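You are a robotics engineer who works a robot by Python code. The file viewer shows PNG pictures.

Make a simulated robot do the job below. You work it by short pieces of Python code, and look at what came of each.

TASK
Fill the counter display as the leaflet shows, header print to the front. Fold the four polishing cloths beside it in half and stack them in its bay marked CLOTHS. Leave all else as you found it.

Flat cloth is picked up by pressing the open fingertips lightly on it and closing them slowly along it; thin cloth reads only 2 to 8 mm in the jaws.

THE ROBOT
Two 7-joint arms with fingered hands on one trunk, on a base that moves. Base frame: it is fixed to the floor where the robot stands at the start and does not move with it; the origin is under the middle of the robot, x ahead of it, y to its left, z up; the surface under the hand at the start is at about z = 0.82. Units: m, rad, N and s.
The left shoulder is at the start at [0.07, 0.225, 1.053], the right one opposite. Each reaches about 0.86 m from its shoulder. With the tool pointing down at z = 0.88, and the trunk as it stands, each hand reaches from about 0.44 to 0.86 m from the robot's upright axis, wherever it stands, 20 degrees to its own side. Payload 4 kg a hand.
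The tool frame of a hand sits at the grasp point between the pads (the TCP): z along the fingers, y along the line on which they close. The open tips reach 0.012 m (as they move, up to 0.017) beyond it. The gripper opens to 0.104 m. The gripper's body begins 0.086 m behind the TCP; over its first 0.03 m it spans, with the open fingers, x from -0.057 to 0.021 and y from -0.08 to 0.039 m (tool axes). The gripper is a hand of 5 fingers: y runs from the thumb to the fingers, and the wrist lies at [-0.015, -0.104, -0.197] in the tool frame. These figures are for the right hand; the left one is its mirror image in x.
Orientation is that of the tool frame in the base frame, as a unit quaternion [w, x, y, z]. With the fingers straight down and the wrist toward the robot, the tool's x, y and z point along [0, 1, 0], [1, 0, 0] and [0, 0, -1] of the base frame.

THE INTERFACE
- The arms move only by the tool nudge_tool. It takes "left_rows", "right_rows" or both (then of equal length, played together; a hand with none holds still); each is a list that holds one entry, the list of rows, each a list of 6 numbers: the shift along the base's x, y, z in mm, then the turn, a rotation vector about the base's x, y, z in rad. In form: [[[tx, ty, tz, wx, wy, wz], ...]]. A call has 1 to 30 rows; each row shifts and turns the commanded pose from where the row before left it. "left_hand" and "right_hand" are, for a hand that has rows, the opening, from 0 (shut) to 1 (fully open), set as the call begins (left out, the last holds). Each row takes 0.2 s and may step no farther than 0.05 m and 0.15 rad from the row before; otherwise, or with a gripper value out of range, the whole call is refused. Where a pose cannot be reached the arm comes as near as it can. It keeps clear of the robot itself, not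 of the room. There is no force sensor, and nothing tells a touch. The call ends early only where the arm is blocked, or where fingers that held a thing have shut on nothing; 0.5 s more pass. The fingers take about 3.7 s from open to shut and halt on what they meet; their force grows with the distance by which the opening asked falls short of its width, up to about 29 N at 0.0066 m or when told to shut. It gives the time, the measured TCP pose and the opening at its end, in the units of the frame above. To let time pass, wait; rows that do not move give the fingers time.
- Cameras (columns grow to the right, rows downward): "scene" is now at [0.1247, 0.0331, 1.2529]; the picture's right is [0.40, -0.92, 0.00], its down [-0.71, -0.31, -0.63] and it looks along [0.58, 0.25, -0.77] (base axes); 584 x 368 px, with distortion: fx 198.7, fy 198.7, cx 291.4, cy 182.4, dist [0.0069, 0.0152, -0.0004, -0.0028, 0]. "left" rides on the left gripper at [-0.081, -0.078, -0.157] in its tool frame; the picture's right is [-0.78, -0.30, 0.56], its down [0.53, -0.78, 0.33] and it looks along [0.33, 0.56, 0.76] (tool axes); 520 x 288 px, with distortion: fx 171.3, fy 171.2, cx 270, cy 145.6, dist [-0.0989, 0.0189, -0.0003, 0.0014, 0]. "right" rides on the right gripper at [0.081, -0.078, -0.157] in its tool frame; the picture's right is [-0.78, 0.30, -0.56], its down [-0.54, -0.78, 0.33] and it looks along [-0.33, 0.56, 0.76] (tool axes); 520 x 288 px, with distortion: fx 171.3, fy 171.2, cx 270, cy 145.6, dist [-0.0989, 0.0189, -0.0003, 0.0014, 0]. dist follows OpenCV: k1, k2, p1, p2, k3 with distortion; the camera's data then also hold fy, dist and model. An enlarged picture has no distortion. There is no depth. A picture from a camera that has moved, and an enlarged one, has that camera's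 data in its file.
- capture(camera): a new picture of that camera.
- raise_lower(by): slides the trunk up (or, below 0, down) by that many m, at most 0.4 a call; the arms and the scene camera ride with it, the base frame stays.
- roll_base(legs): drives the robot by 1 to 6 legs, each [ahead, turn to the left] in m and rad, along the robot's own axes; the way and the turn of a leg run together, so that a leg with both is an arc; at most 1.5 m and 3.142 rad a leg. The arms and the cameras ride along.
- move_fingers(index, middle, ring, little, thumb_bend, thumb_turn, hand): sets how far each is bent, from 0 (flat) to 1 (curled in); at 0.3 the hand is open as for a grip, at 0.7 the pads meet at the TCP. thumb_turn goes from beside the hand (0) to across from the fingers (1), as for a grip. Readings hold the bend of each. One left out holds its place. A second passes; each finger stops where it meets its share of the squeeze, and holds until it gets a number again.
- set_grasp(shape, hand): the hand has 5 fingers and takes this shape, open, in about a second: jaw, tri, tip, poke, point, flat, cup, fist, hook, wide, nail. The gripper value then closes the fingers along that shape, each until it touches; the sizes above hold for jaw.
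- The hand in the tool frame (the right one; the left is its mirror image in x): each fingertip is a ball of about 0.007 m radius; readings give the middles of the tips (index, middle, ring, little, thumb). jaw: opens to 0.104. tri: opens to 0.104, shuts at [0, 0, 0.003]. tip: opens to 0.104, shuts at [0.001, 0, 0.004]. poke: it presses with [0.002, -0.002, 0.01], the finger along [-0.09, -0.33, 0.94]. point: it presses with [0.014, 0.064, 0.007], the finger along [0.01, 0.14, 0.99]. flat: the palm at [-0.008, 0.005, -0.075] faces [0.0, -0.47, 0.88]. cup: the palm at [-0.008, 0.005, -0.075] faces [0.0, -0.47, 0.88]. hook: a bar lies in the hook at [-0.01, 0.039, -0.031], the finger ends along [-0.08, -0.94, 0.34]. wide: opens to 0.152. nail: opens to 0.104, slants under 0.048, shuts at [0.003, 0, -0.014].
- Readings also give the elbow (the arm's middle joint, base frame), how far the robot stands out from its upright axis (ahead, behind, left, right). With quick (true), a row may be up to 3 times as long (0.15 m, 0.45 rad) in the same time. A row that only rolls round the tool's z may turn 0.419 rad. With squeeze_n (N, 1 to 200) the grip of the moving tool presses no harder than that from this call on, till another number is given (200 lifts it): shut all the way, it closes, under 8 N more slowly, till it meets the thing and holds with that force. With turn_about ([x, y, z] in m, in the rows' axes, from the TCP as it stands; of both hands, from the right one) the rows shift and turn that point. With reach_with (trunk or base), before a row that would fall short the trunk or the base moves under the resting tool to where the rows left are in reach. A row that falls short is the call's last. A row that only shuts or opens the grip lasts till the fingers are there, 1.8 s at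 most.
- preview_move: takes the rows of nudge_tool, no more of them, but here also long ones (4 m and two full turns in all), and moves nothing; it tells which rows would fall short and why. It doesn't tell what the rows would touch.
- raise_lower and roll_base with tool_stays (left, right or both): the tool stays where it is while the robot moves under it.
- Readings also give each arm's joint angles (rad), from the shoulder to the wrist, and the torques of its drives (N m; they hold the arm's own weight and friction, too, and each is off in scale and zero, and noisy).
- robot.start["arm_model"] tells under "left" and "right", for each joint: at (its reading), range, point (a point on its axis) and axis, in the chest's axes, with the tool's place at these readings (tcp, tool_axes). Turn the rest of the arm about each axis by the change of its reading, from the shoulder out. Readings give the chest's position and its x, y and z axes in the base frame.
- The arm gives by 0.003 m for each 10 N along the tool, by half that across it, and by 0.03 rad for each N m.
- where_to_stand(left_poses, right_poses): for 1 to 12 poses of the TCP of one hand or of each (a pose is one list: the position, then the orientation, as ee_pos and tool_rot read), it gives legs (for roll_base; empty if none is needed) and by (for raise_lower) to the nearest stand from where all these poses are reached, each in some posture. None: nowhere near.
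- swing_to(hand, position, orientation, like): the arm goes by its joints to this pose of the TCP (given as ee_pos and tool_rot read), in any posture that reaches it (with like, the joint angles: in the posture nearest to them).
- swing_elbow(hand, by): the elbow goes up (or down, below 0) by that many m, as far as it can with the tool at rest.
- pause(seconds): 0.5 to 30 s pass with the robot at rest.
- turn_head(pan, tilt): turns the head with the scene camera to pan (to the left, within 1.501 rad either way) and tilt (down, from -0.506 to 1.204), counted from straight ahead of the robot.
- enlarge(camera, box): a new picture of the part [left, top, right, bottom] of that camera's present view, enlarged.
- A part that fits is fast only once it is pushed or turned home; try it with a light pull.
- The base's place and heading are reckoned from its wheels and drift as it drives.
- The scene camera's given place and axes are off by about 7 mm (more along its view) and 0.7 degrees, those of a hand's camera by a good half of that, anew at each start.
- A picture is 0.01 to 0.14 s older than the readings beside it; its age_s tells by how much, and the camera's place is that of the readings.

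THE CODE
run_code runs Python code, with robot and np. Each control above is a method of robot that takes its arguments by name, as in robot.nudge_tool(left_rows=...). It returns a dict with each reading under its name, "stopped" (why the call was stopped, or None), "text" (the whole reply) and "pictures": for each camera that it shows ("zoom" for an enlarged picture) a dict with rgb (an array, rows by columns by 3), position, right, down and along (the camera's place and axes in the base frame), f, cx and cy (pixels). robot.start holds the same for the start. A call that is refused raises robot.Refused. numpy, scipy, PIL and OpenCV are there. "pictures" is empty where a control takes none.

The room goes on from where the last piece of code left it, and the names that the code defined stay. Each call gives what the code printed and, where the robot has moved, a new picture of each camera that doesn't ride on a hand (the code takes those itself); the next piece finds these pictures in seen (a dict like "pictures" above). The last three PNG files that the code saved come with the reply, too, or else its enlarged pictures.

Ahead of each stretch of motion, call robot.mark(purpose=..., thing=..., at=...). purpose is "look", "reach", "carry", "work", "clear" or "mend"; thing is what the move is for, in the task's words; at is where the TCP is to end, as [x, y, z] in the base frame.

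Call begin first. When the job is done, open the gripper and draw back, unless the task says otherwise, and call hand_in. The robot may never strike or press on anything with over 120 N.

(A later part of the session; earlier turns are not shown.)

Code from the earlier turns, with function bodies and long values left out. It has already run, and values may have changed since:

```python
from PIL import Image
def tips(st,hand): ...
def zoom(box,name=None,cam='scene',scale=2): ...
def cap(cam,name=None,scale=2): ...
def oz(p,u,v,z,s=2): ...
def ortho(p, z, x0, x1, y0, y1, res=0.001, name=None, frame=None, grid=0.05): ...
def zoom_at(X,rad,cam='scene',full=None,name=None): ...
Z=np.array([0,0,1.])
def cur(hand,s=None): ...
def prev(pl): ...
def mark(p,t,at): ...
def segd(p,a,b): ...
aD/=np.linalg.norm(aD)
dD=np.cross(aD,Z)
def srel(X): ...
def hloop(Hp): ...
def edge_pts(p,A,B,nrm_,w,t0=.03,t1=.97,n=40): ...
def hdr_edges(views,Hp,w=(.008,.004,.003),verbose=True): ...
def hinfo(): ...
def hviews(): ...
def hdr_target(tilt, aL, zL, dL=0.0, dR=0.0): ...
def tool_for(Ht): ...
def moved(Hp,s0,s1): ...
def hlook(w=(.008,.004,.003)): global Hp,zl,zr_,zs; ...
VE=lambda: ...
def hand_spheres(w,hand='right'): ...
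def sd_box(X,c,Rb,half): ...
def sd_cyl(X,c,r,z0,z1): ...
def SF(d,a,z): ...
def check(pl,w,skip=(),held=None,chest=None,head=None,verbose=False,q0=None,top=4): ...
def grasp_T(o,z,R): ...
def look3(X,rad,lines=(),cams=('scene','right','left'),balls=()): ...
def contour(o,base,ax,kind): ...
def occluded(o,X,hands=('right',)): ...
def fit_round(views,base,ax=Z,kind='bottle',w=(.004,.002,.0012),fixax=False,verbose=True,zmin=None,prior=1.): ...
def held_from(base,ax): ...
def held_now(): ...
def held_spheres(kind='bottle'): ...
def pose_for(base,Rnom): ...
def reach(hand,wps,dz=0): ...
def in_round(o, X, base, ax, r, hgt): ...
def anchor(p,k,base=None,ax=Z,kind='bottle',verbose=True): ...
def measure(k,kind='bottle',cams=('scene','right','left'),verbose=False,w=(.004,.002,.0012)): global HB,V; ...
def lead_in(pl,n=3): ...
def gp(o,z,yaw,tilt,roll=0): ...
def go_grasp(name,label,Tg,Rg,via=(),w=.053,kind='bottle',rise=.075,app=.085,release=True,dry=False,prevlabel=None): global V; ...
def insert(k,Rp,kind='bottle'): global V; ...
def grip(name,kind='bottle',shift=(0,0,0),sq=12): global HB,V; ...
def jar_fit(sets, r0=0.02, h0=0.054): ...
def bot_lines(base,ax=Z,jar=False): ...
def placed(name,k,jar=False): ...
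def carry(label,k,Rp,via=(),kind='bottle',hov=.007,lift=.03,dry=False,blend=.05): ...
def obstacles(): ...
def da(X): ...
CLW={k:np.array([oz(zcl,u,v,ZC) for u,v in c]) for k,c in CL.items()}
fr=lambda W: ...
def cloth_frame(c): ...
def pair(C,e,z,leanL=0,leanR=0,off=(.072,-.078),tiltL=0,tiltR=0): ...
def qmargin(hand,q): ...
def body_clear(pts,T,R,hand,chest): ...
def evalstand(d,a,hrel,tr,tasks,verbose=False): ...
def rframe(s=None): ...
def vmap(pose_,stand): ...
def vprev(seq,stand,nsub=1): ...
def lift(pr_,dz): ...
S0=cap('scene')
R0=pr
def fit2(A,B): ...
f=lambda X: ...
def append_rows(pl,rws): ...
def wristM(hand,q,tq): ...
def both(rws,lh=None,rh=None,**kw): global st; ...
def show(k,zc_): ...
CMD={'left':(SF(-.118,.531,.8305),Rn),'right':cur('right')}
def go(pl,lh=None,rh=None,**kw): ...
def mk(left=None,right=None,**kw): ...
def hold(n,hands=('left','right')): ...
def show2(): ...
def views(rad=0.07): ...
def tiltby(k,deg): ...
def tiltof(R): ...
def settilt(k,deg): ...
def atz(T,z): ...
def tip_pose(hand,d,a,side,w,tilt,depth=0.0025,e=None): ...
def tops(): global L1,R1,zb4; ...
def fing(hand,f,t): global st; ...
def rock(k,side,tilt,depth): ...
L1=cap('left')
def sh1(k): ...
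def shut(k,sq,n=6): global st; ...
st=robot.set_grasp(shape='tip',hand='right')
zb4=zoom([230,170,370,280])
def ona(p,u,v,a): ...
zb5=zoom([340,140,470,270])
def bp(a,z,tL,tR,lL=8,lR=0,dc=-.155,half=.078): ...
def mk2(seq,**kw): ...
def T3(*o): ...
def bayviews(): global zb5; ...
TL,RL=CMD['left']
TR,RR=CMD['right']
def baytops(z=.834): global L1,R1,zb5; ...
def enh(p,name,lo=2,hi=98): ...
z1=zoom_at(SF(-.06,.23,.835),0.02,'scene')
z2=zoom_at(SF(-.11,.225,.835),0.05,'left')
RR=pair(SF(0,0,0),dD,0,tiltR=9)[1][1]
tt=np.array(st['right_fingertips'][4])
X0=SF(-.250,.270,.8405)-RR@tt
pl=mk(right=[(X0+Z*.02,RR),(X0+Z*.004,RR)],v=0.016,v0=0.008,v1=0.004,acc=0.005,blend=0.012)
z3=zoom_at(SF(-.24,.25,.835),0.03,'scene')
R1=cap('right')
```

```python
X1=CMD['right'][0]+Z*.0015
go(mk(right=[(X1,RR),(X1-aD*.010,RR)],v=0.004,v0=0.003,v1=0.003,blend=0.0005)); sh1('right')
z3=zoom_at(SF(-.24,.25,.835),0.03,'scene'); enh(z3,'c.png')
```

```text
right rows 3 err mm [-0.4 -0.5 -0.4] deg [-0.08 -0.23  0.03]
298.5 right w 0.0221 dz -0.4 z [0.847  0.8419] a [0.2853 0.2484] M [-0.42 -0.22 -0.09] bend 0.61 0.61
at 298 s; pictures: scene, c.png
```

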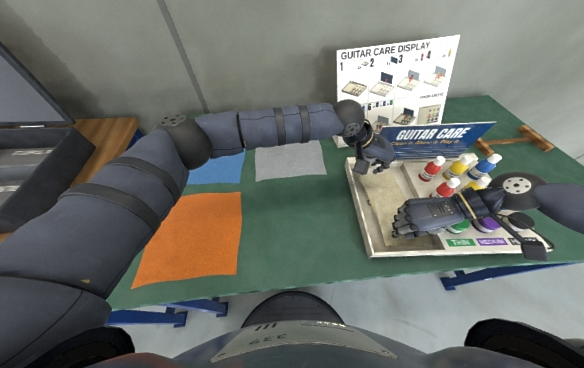

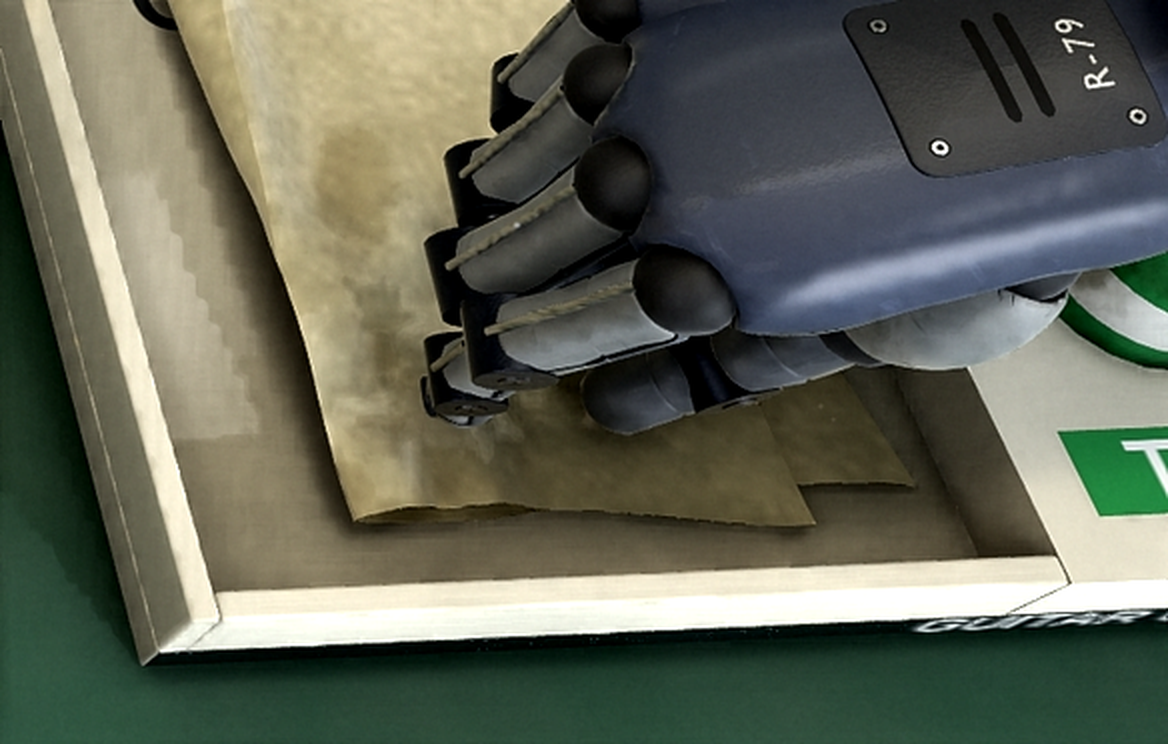

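```python
S3=cap('scene','a.png')
zo=zoom([120,180,260,300]); ortho(zo,.821,-.37,-.04,.66,.99,res=.0004,name='b.png',frame=fr,grid=0.02)
zg=zoom([230,120,350,200]); ortho(zg,.821,-.07,.25,.39,.71,res=.0004,name='c.png',frame=fr,grid=0.02)
print('bench far corner',T3((S0,277,237),(R0,727,239)))
print(T3((R0,497,38),(R0,497,38.1))) 
for z_ in (.85,.88,.9,.92): print(z_,da(oz(R0,497,38,z_)),da(oz(R0,727,239,z_)),da(oz(S0,277,237,z_)))
```

```text
bench far corner (array([0.3233, 1.1783, 0.8048]), [0.0, 0.0])
(array([-0.3089,  0.4454,  1.1476]), [0.0, 0.0])
0.85 [[-0.3888  1.0426]] [[0.2399 1.0817]] [[0.2607 1.1266]]
0.88 [[-0.3808  0.9824]] [[0.1846 1.0175]] [[0.2191 1.0922]]
0.9 [[-0.3754  0.9423]] [[0.1477 0.9748]] [[0.1913 1.0693]]
0.92 [[-0.37    0.9022]] [[0.1108 0.932 ]] [[0.1636 1.0465]]
at 298 s; pictures: a.png, b.png, c.png
```

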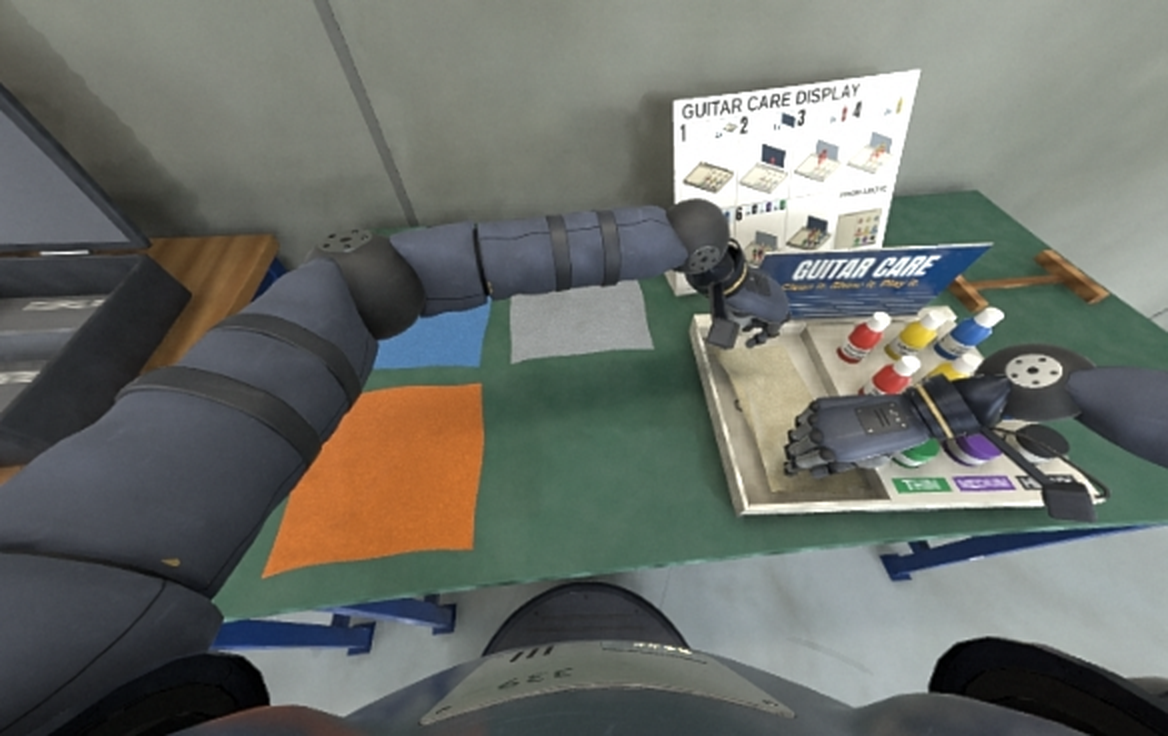

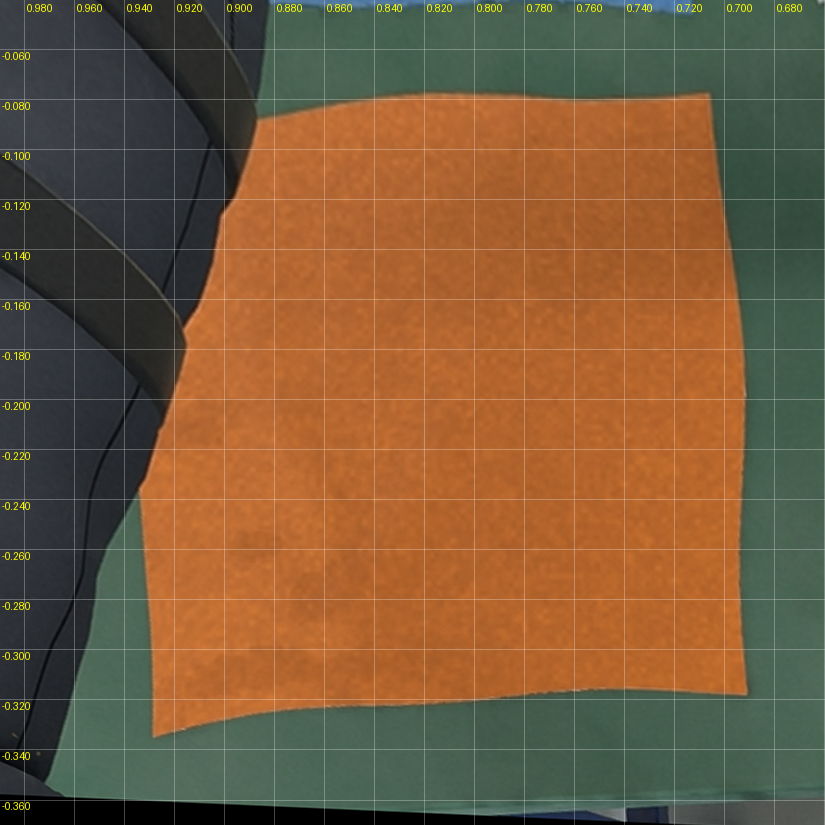

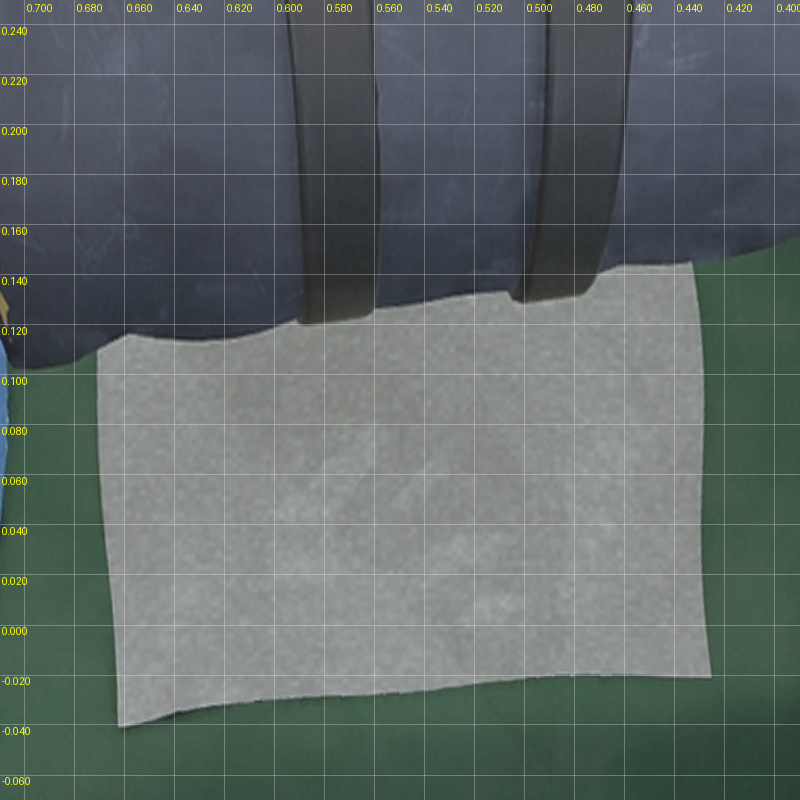

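```python
CLW['orange'][1]=SF(-.318,.691,.822); CLW['orange'][2]=SF(-.078,.706,.822); CLW['orange'][0]=SF(-.335,.928,.822)
Co,eo=cloth_frame(CLW['orange']); print(da(Co),da(CLW['orange']))
ZP=0.8285
def approach(C,e,lL=0,lR=0,tL=-0.4,tR=-0.4,z=ZP,via=(),hh=0.035,v=0.035):
    pp=pair(C,e,z,leanL=lL,leanR=lR,off=(.078,-.078),tiltL=tL,tiltR=tR)
    pl=mk2(list(via)+[lift(pp,hh),lift(pp,.0055)],v=v,v0=0.008,v1=0.004,acc=0.007,blend=0.03,w=0.12)
    append_rows(pl,[[0,0,-3,0,0,0],[0,0,-2.5,0,0,0]]); return pp,pl
Co=Co-np.cross(Z,eo)*0.0015
via=[((atz(CMD['left'][0]+aD*.01,.91),CMD['left'][1]),(atz(CMD['right'][0]+aD*.02,.905),CMD['right'][1]))]
pp,plo=approach(Co,eo,via=via)
qs=check(plo,(0.022,0.055),top=4); r_=prev(plo)
```

```text
[[-0.2064  0.8172]] [[-0.335   0.928 ]
 [-0.318   0.691 ]
 [-0.078   0.706 ]
 [-0.0946  0.944 ]]
left n 23 ik err 0.0002 q end [ 1.14  1.29 -1.51  1.88  1.95 -0.92 -1.14] elbow [0.67 1.19 1.12]
right n 23 ik err 0.0002 q end [ 1.38 -0.24 -1.86  1.65  1.12 -0.75  0.41] elbow [0.63 0.5  1.1 ]
[(0.02, 'r', 'wallF', 0, 2), (0.023, 'l', 'header', 3, 36), (0.028, 'r', 'wallL', 6, 48), (0.036, 'l', 'wallL', 0, 48)]
arm-arm [ 0.06 21.  ]
every row is in reach
left fingertips at the last pose, as now bent (base frame): [[0.808, 0.844, 0.824], [0.822, 0.861, 0.876], [0.839, 0.86, 0.883], [0.85, 0.857, 0.89], [0.818, 0.878, 0.825]]
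right fingertips at the last pose, as now bent (base frame): [[0.666, 0.919, 0.824], [0.667, 0.896, 0.875], [0.683, 0.889, 0.883], [0.693, 0.885, 0.89], [0.655, 0.883, 0.825]]
at 298 s; pictures: scene
```

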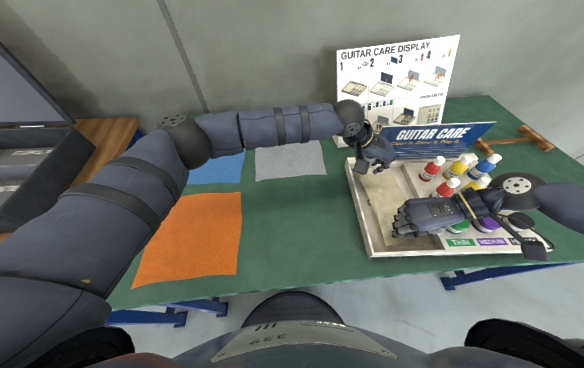

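```python
mark('reach','orange polishing cloth',pp[1][0])
go(plo,lh=0.52,rh=0.52); sh1('left'); sh1('right')
def ctops(C,box,hw=.15):
    global zb4,R1,L1
    d0,a0=da(C)[0]; zb4=zoom(box); R1=cap('right'); L1=cap('left')
    for p_,n in((zb4,'a.png'),(R1,'b.png'),(L1,'c.png')): ortho(p_,.822,d0-hw,d0+hw,a0-hw,a0+hw,res=.0004,name=n,frame=fr,grid=0.02)
ctops(Co,[120,170,260,300])
zb5=zoom([340,150,460,265]); ortho(zb5,.834,-.30,.0,.16,.38,res=.0004,name='b.png',frame=fr,grid=0.02)
```

```text
left rows 23 err mm [ 1.  -2.2  3.2] deg [-0.29 -0.02  0.02]
right rows 23 err mm [-0.7 -0.1  3.2] deg [ 0.26 -0.2  -0.32]
303.5 left w 0.0528 dz 3.2 z [0.8276 0.8286] a [0.7858 0.8546] M [ 0.32  0.6  -0.47] bend 0.5 0.5
303.5 right w 0.055 dz 3.2 z [0.8272 0.8288] a [0.8446 0.7753] M [-0.15 -0.15 -0.34] bend 0.49 0.48
at 304 s; pictures: scene, a.png, c.png, b.png
```

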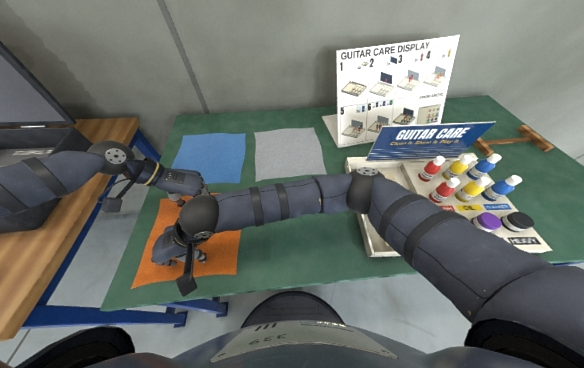

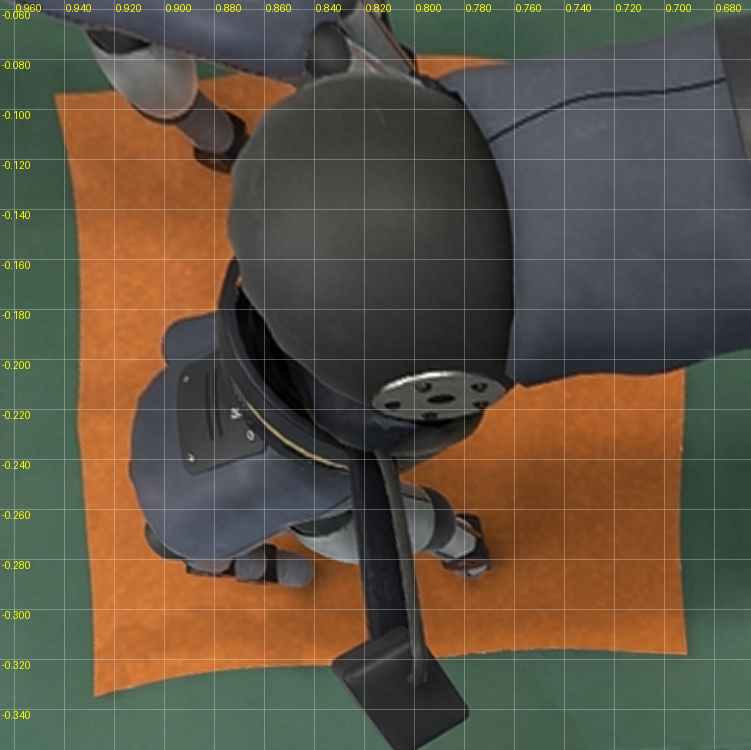

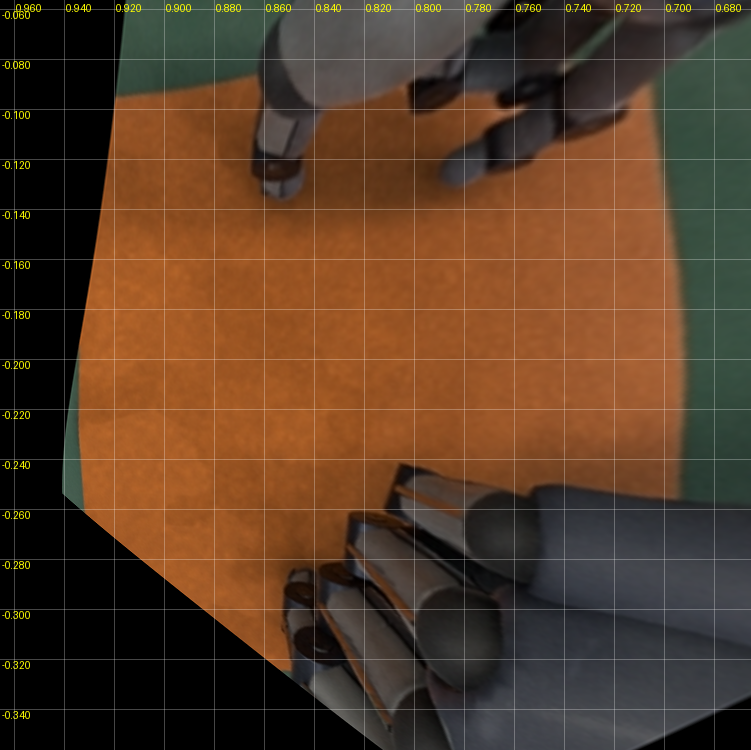

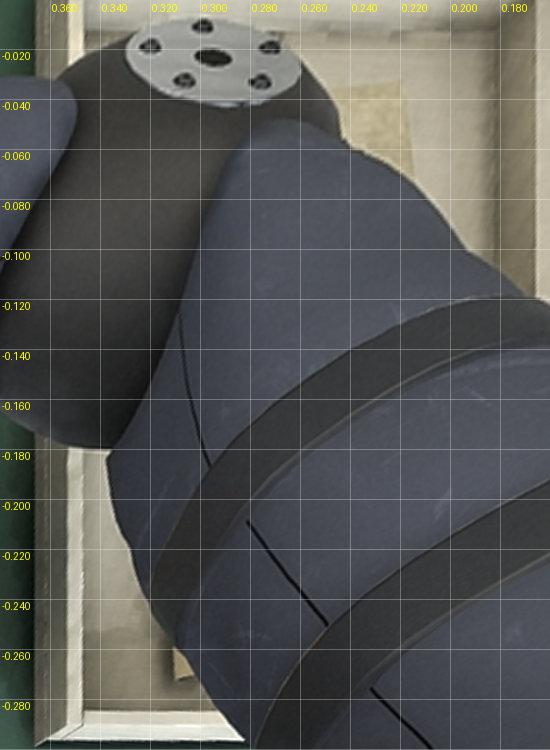

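```python
zgb=zoom([160,115,340,200])
def shut2(sq,n=4,dz=-0.02):
    global st
    for i in range(n):
        r=[[[0,0,dz if i==0 else -0.02,0,0,0]]]
        st=robot.nudge_tool(left_rows=r,right_rows=r,squeeze_n=sq,**(dict(left_hand=0.,right_hand=0.) if i==0 else {}))
        if i==0:
            for k in CMD: CMD[k]=(CMD[k][0]+Z*dz/1000,CMD[k][1])
        sh1('left'); sh1('right')
        if st['stopped']: print(st['stopped']); CMD['left']=cur('left'); CMD['right']=cur('right'); break
        if max(st['left_grip_width'],st['right_grip_width'])<0.0105: break
mark('work','orange polishing cloth',pp[1][0])
shut2(11)
ctops(Co,[120,170,260,300]); zr=zoom_at(cur('right')[0],0.05,'right',name='b.png')
```

```text
305.9 left w 0.0206 dz 2.8 z [0.8307 0.8325] a [0.8071 0.8212] M [-0.61  0.16 -0.31] bend 0.7 0.78
305.9 right w 0.0154 dz 1.0 z [0.8283 0.8291] a [0.8136 0.8014] M [-0.99 -0.16 -0.23] bend 0.72 0.65
stopped in row 1 (right hand): the held thing left the tool; the commanded pose is now the measured one
at 306 s; pictures: scene, a.png, c.png, b.png
```

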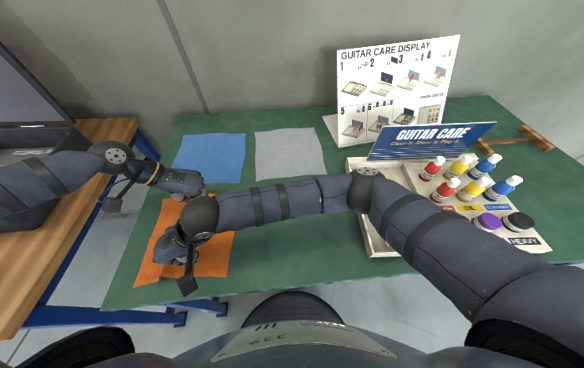

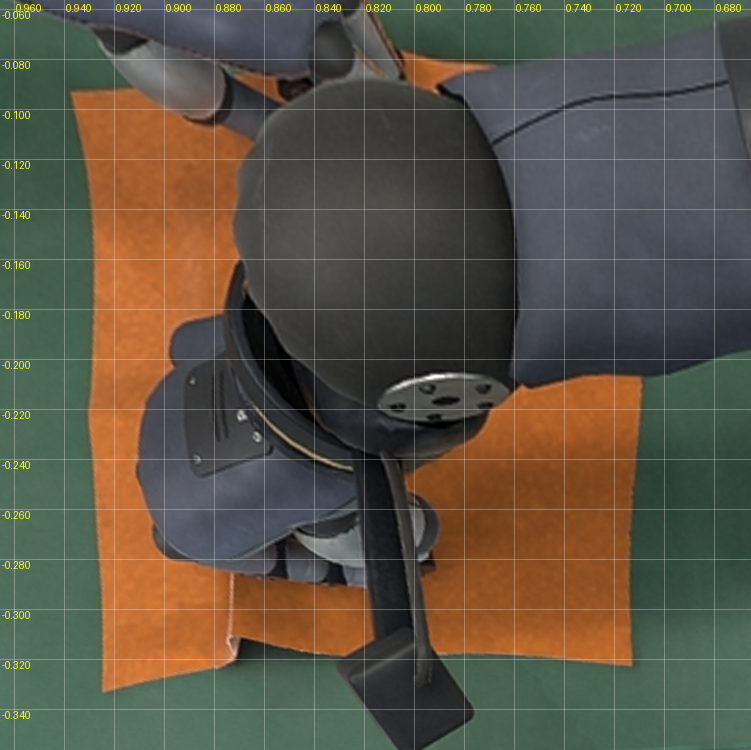

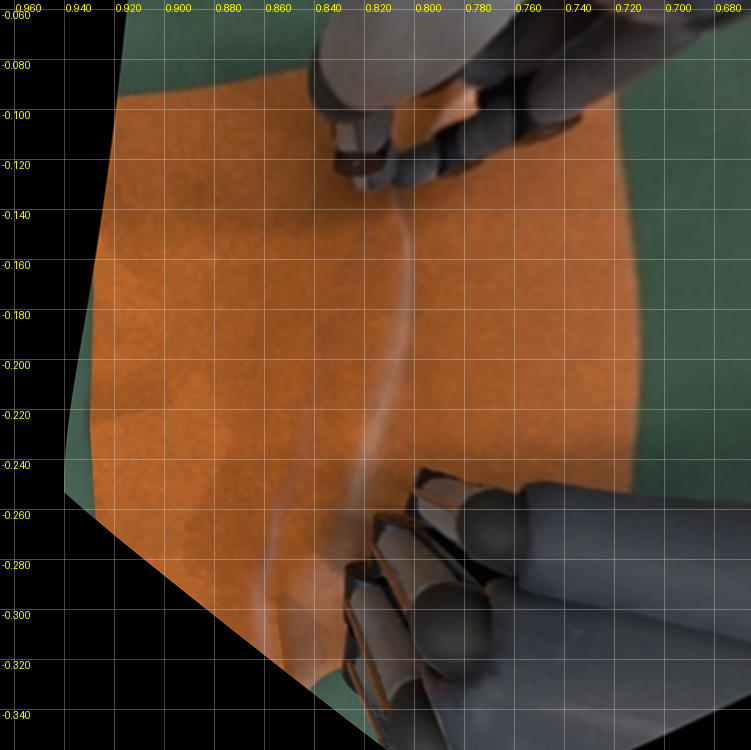

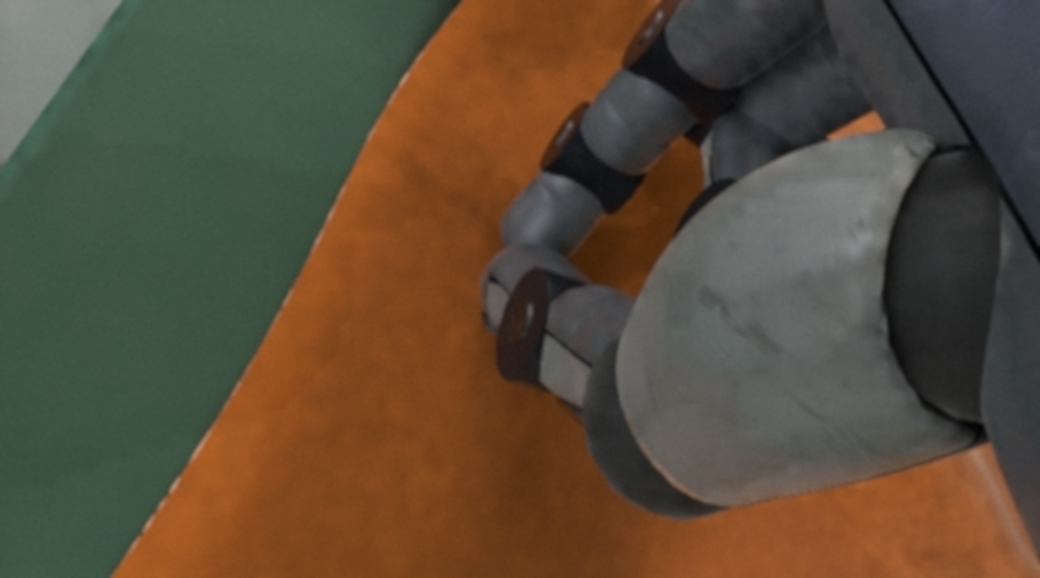

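```python
st=robot.pause(seconds=0.5); sh1('left'); sh1('right')
zl=zoom_at(cur('left')[0],0.035,'left',name='a.png'); zr=zoom_at(cur('left')[0],0.04,'right',name='b.png'); L1=cap('left','c.png')
```

```text
306.9 left w 0.0125 dz 0.9 z [0.8305 0.8319] a [0.8074 0.8192] M [-0.74  0.18 -0.27] bend 0.69 0.73
306.9 right w 0.0086 dz 0.6 z [0.828 0.829] a [0.8124 0.8024] M [-0.81 -0.28 -0.15] bend 0.72 0.67
at 307 s; pictures: scene, a.png, b.png, c.png
```

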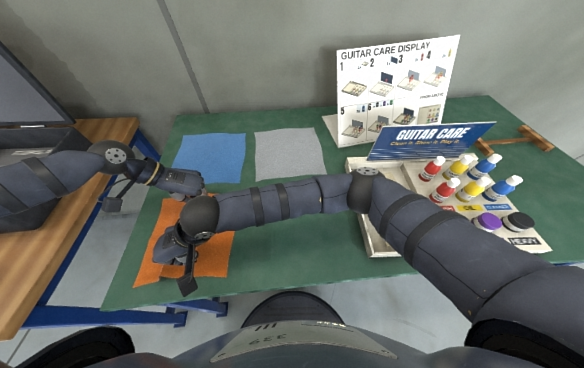

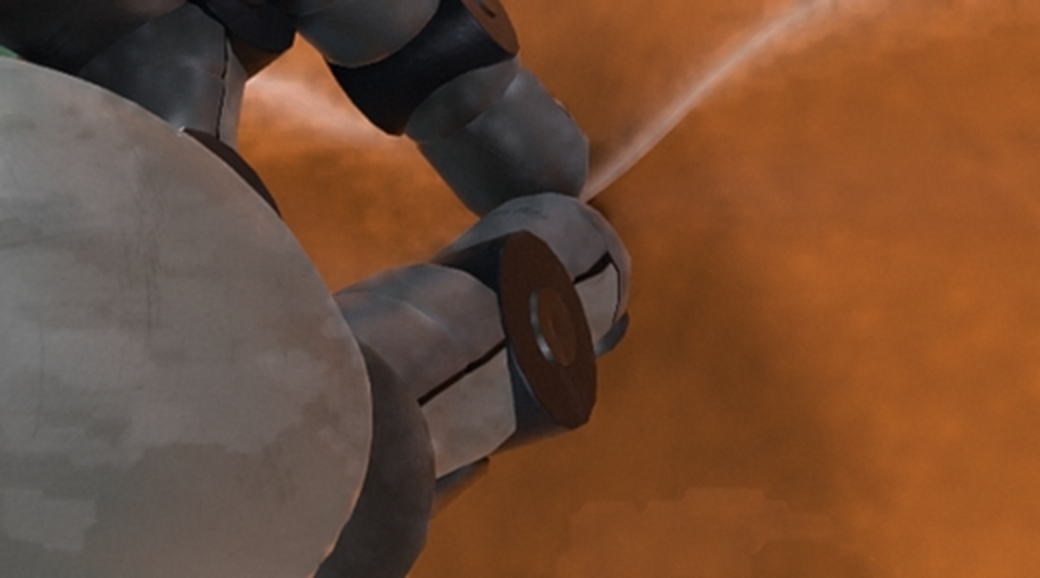

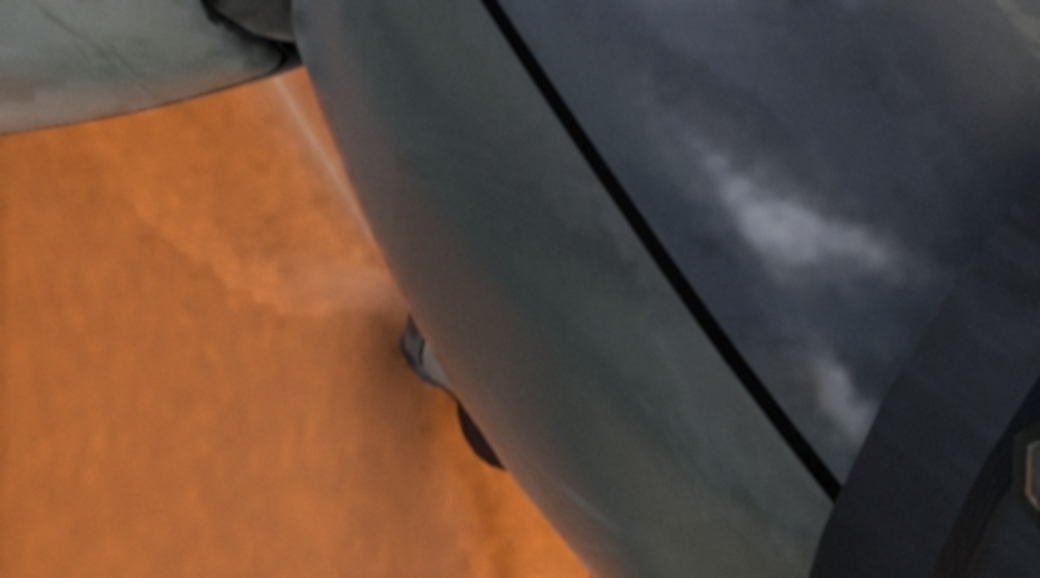

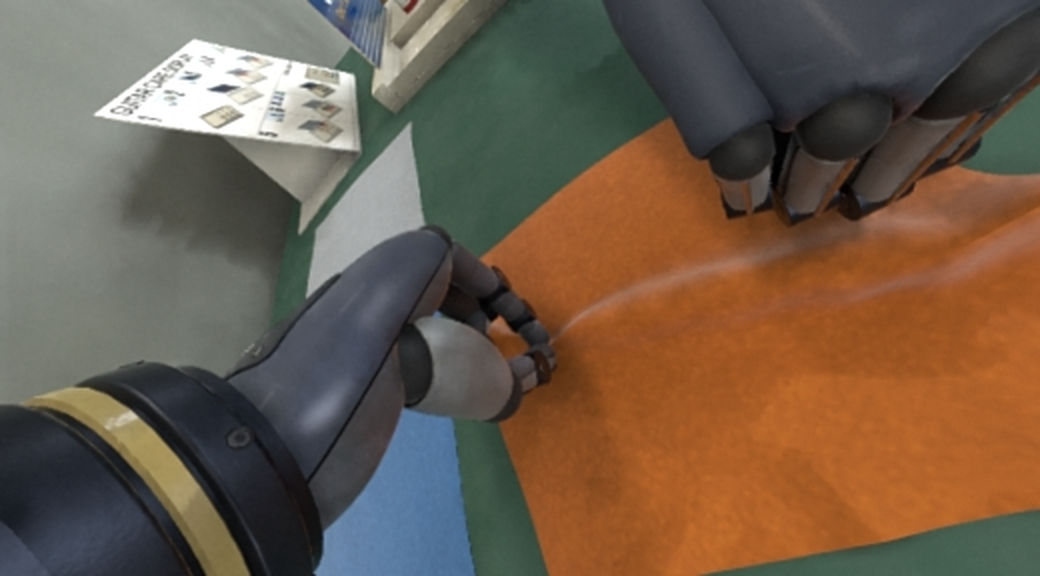

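```python
lo=np.cross(Z,eo)
def Rof(k,e,tilt,lean=0): return pair(np.zeros(3),e,0,leanL=lean,leanR=lean,tiltL=tilt,tiltR=tilt)[0 if k=='left' else 1][1]
ZC={'thumb':.8288,'index':.8278}
def tipvec(side,w): y=w/2+.0075; return np.array([0,-y,.0029]) if side=='thumb' else np.array([0,y,.0042])
def tp(k,X,side,tvec,e,tilt,depth,lean=0):
    R=Rof(k,e,tilt,lean); return atz(X,ZC[side]-depth)-R@tvec,R
B=tp('right',tips(st,'right')[4],'thumb',np.array(st['right_fingertips'][4]),eo,6,.002)
A=tp('left',SF(-.130,.845,0),'thumb',tipvec('thumb',.04),eo,4,-.012)
mark('mend','orange polishing cloth',B[0]-lo*.024)
pl=mk(left=[(atz(CMD['left'][0],.842),Rof('left',eo,1))],right=[B],v=0.005,v0=0.005,v1=0.004,w=0.06)
go(pl,lh=0.385); sh1('left'); sh1('right')
if st['stopped']:
    go(mk(left=[(atz(CMD['left'][0],.842),Rof('left',eo,1))],right=[B],v=0.005,v0=0.005,v1=0.004,w=0.06)); sh1('left'); sh1('right')
if not st['stopped']:
    go(mk(left=[A],right=[(B[0]-lo*.024,B[1])],v=0.005,v0=0.003,v1=0.003)); sh1('left'); sh1('right')
ctops(Co,[120,170,260,300])
```

```text
STOPPED stopped in row 3 (right hand): the held thing left the tool; the commanded pose is now the measured one
left rows 3 err mm [ 0.2 -0.2 -0.4] deg [-0.04 -0.01 -0.1 ]
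right rows 3 err mm [-0.   1.   4.7] deg [0.14 0.08 0.35]
308.7 left w 0.041 dz 0.0 z [0.8386 0.8385] a [0.7914 0.8456] M [-0.91  0.14 -0.24] bend 0.54 0.55
308.7 right w 0.0 dz 0.0 z [0.83   0.8304] a [0.8153 0.8059] M [-1.12 -0.08 -0.31] bend 0.69 0.7
left rows 1 err mm [-0.5 -0.4  0.1] deg [-0.04 -0.01 -0.1 ]
right rows 1 err mm [-0.6  0.3  4.3] deg [0.37 0.04 0.35]
309.6 left w 0.041 dz 0.1 z [0.8391 0.839 ] a [0.7909 0.845 ] M [-0.74  0.15 -0.3 ] bend 0.54 0.55
309.6 right w 0.0 dz 4.3 z [0.8297 0.8286] a [0.8136 0.8056] M [-0.26 -0.18 -0.18] bend 0.68 0.7
left rows 5 err mm [0.  0.5 0.8] deg [ 0.07  0.03 -0.11]
right rows 5 err mm [0.  2.5 3.6] deg [ 0.58 -0.1   0.34]
311.1 left w 0.041 dz 0.8 z [0.8448 0.8419] a [0.7912 0.8453] M [-0.92  0.28 -0.34] bend 0.54 0.55
311.1 right w 0.0 dz 3.6 z [0.8282 0.829 ] a [0.7937 0.7853] M [ 0.48 -0.14 -0.37] bend 0.66 0.7
at 312 s; pictures: scene, a.png, b.png, c.png
```

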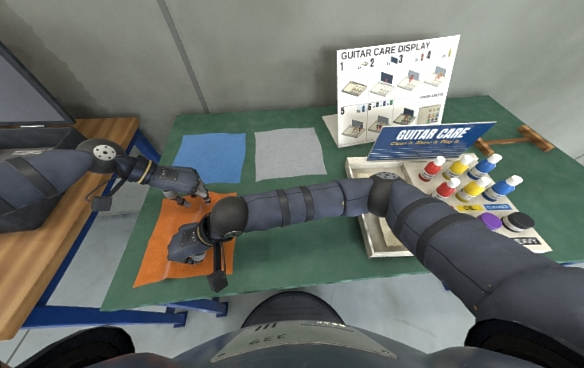

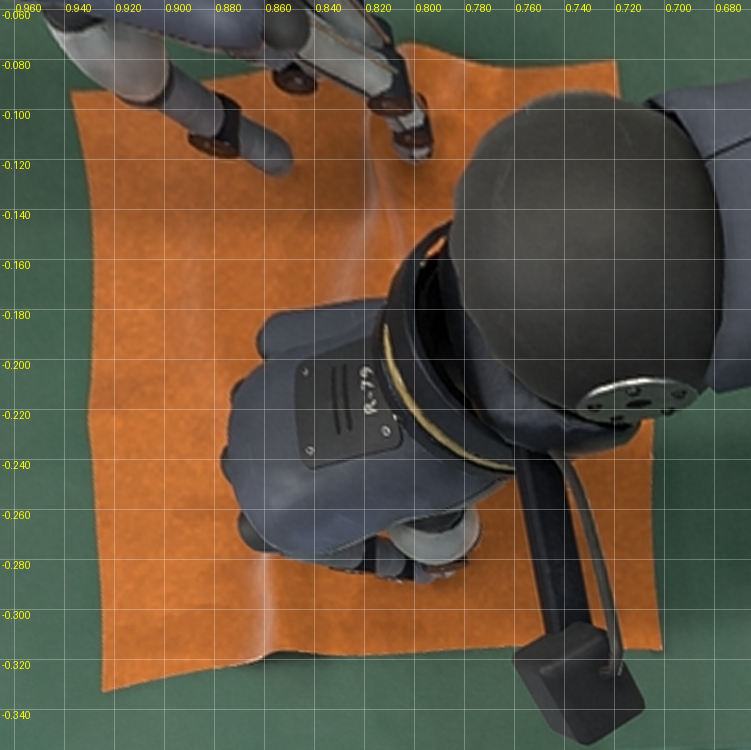

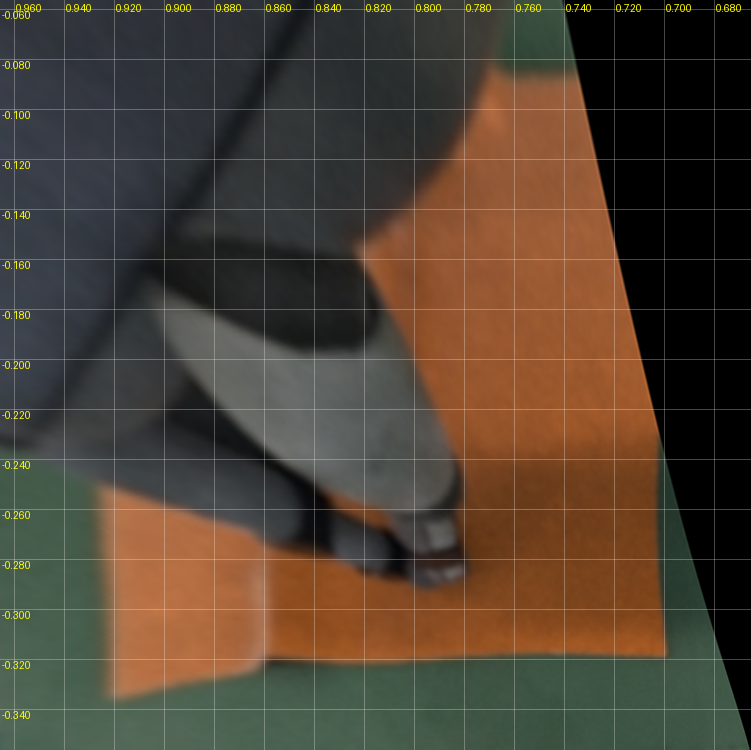

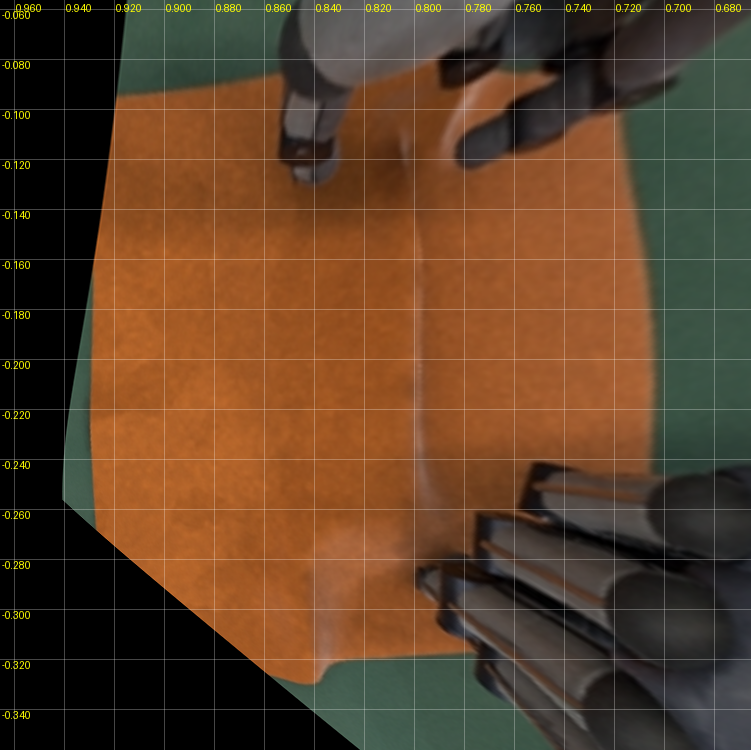

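```python
A=tp('left',SF(-.130,.845,0),'thumb',np.array(st['left_fingertips'][4]),eo,5,.0025)
B=tp('right',SF(-.284,.846,0),'index',tipvec('index',.04),eo,-5,.0028)
mark('work','orange polishing cloth',B[0]-lo*.028)
go(mk(right=[(atz(CMD['right'][0],.850),Rof('right',eo,2))],v=0.012,v0=0.01,v1=0.008))
pl=mk(left=[CMD['left'],(A[0]+Z*.005,A[1])],right=[(atz(B[0],.852),B[1]),(B[0]+Z*.005,B[1])],v=0.007,v0=0.006,v1=0.004,blend=0.01); append_rows(pl,[[0,0,-2.5,0,0,0]]*2)
go(pl,rh=0.385); sh1('left'); sh1('right')
if not st['stopped']:
    go(mk(left=[(A[0]-lo*.018,A[1])],right=[(B[0]-lo*.030,B[1])],v=0.005,v0=0.003,v1=0.003)); sh1('left'); sh1('right')
ctops(Co,[120,170,260,300])
```

```text
right rows 2 err mm [-0.6 -0.5  0.5] deg [ 0.43 -0.02 -0.21]
left rows 9 err mm [ 0.1 -0.6  3. ] deg [ 0.25 -0.02 -0.23]
right rows 9 err mm [0.1 0.5 2.5] deg [ 0.57 -0.28  0.01]
315.0 left w 0.0418 dz 3.0 z [0.833  0.8294] a [0.7904 0.8445] M [-0.52  0.39 -0.38] bend 0.54 0.54
315.0 right w 0.0403 dz 2.5 z [0.8278 0.8329] a [0.8454 0.7917] M [-0.16  0.   -0.31] bend 0.54 0.53
left rows 7 err mm [-0.1  0.6  1.8] deg [ 0.24 -0.13 -0.11]
right rows 7 err mm [-0.1  1.7  2.4] deg [ 0.58 -0.17  0.  ]
316.8 left w 0.0389 dz 1.8 z [0.8318 0.8295] a [0.7735 0.8211] M [-0.98  0.38 -0.42] bend 0.54 0.57
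316.8 right w 0.0403 dz 2.4 z [0.8266 0.8328] a [0.8156 0.7629] M [ 0.08 -0.2  -0.2 ] bend 0.55 0.53
at 317 s; pictures: scene, a.png, b.png, c.png
```

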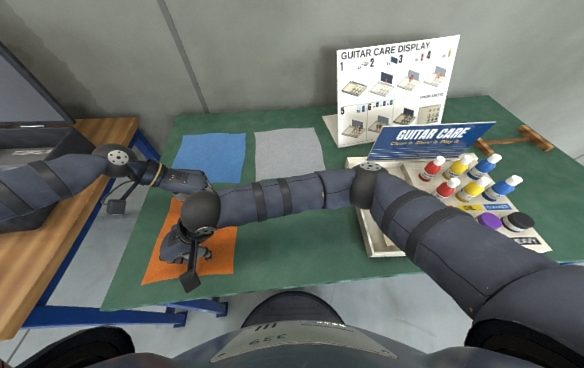

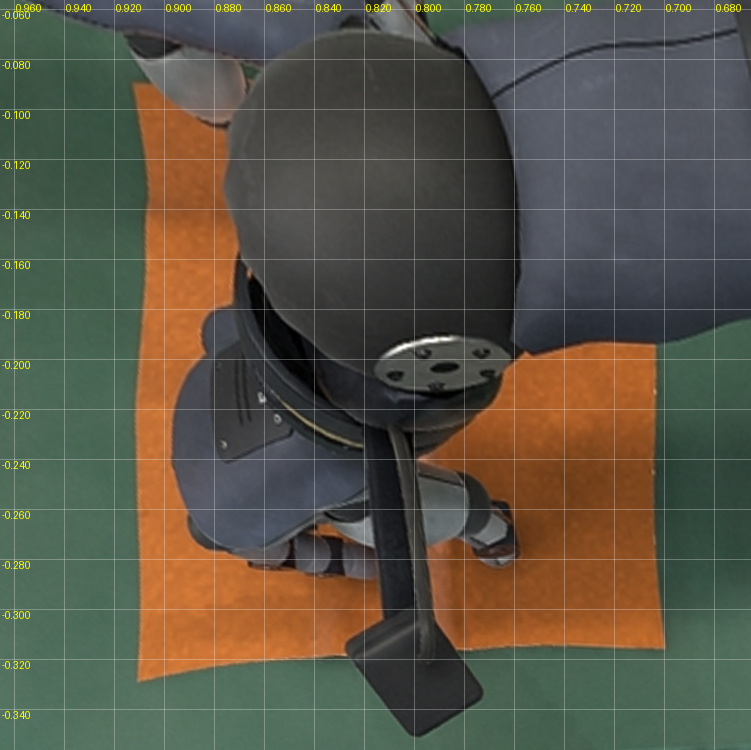

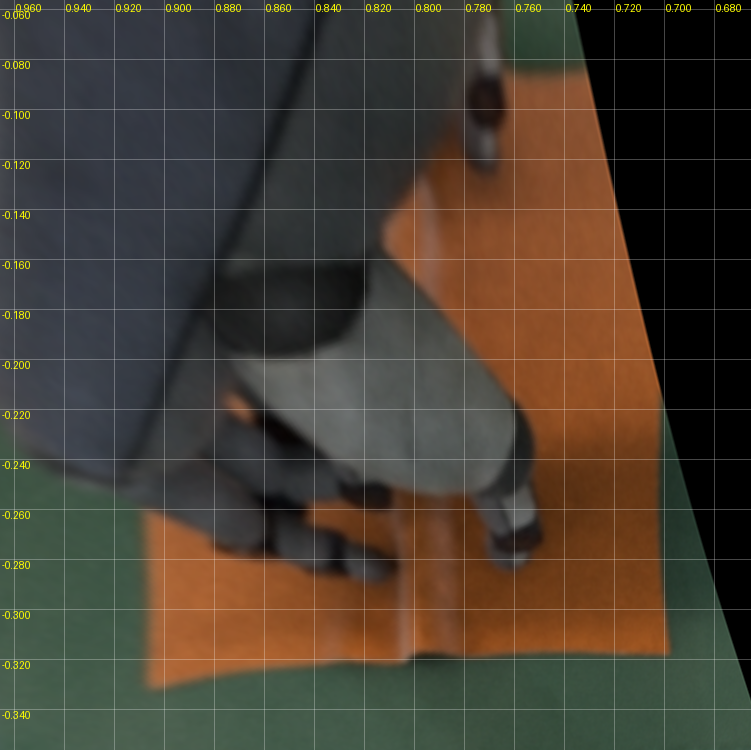

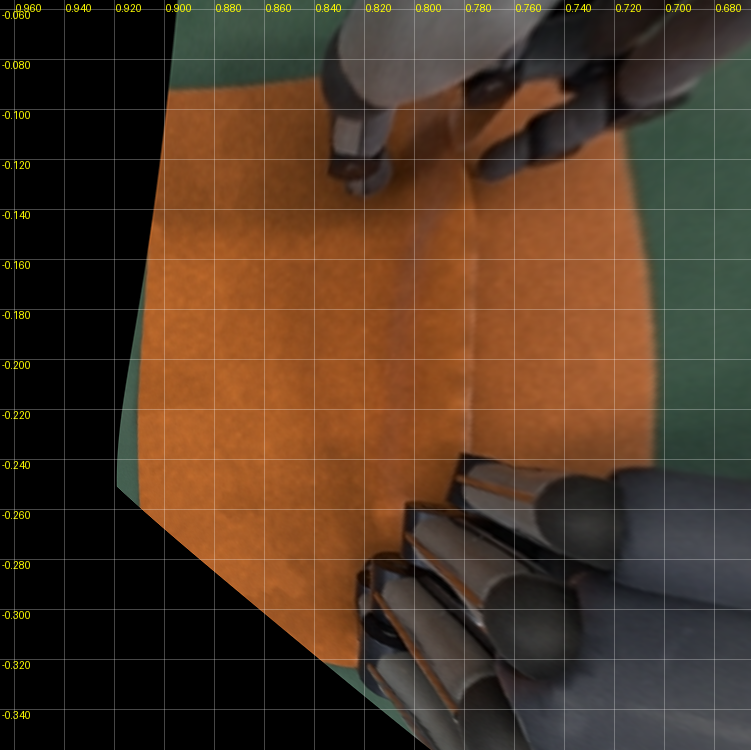

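```python
zr=zoom_at(SF(-.30,.795,.83),0.025,'right',name='a.png'); zr2=zoom_at(SF(-.145,.79,.83),0.03,'right',name='b.png'); zl=zoom_at(SF(-.14,.79,.83),0.04,'left',name='c.png')
```

```text
at 317 s; pictures: a.png, b.png, c.png
```

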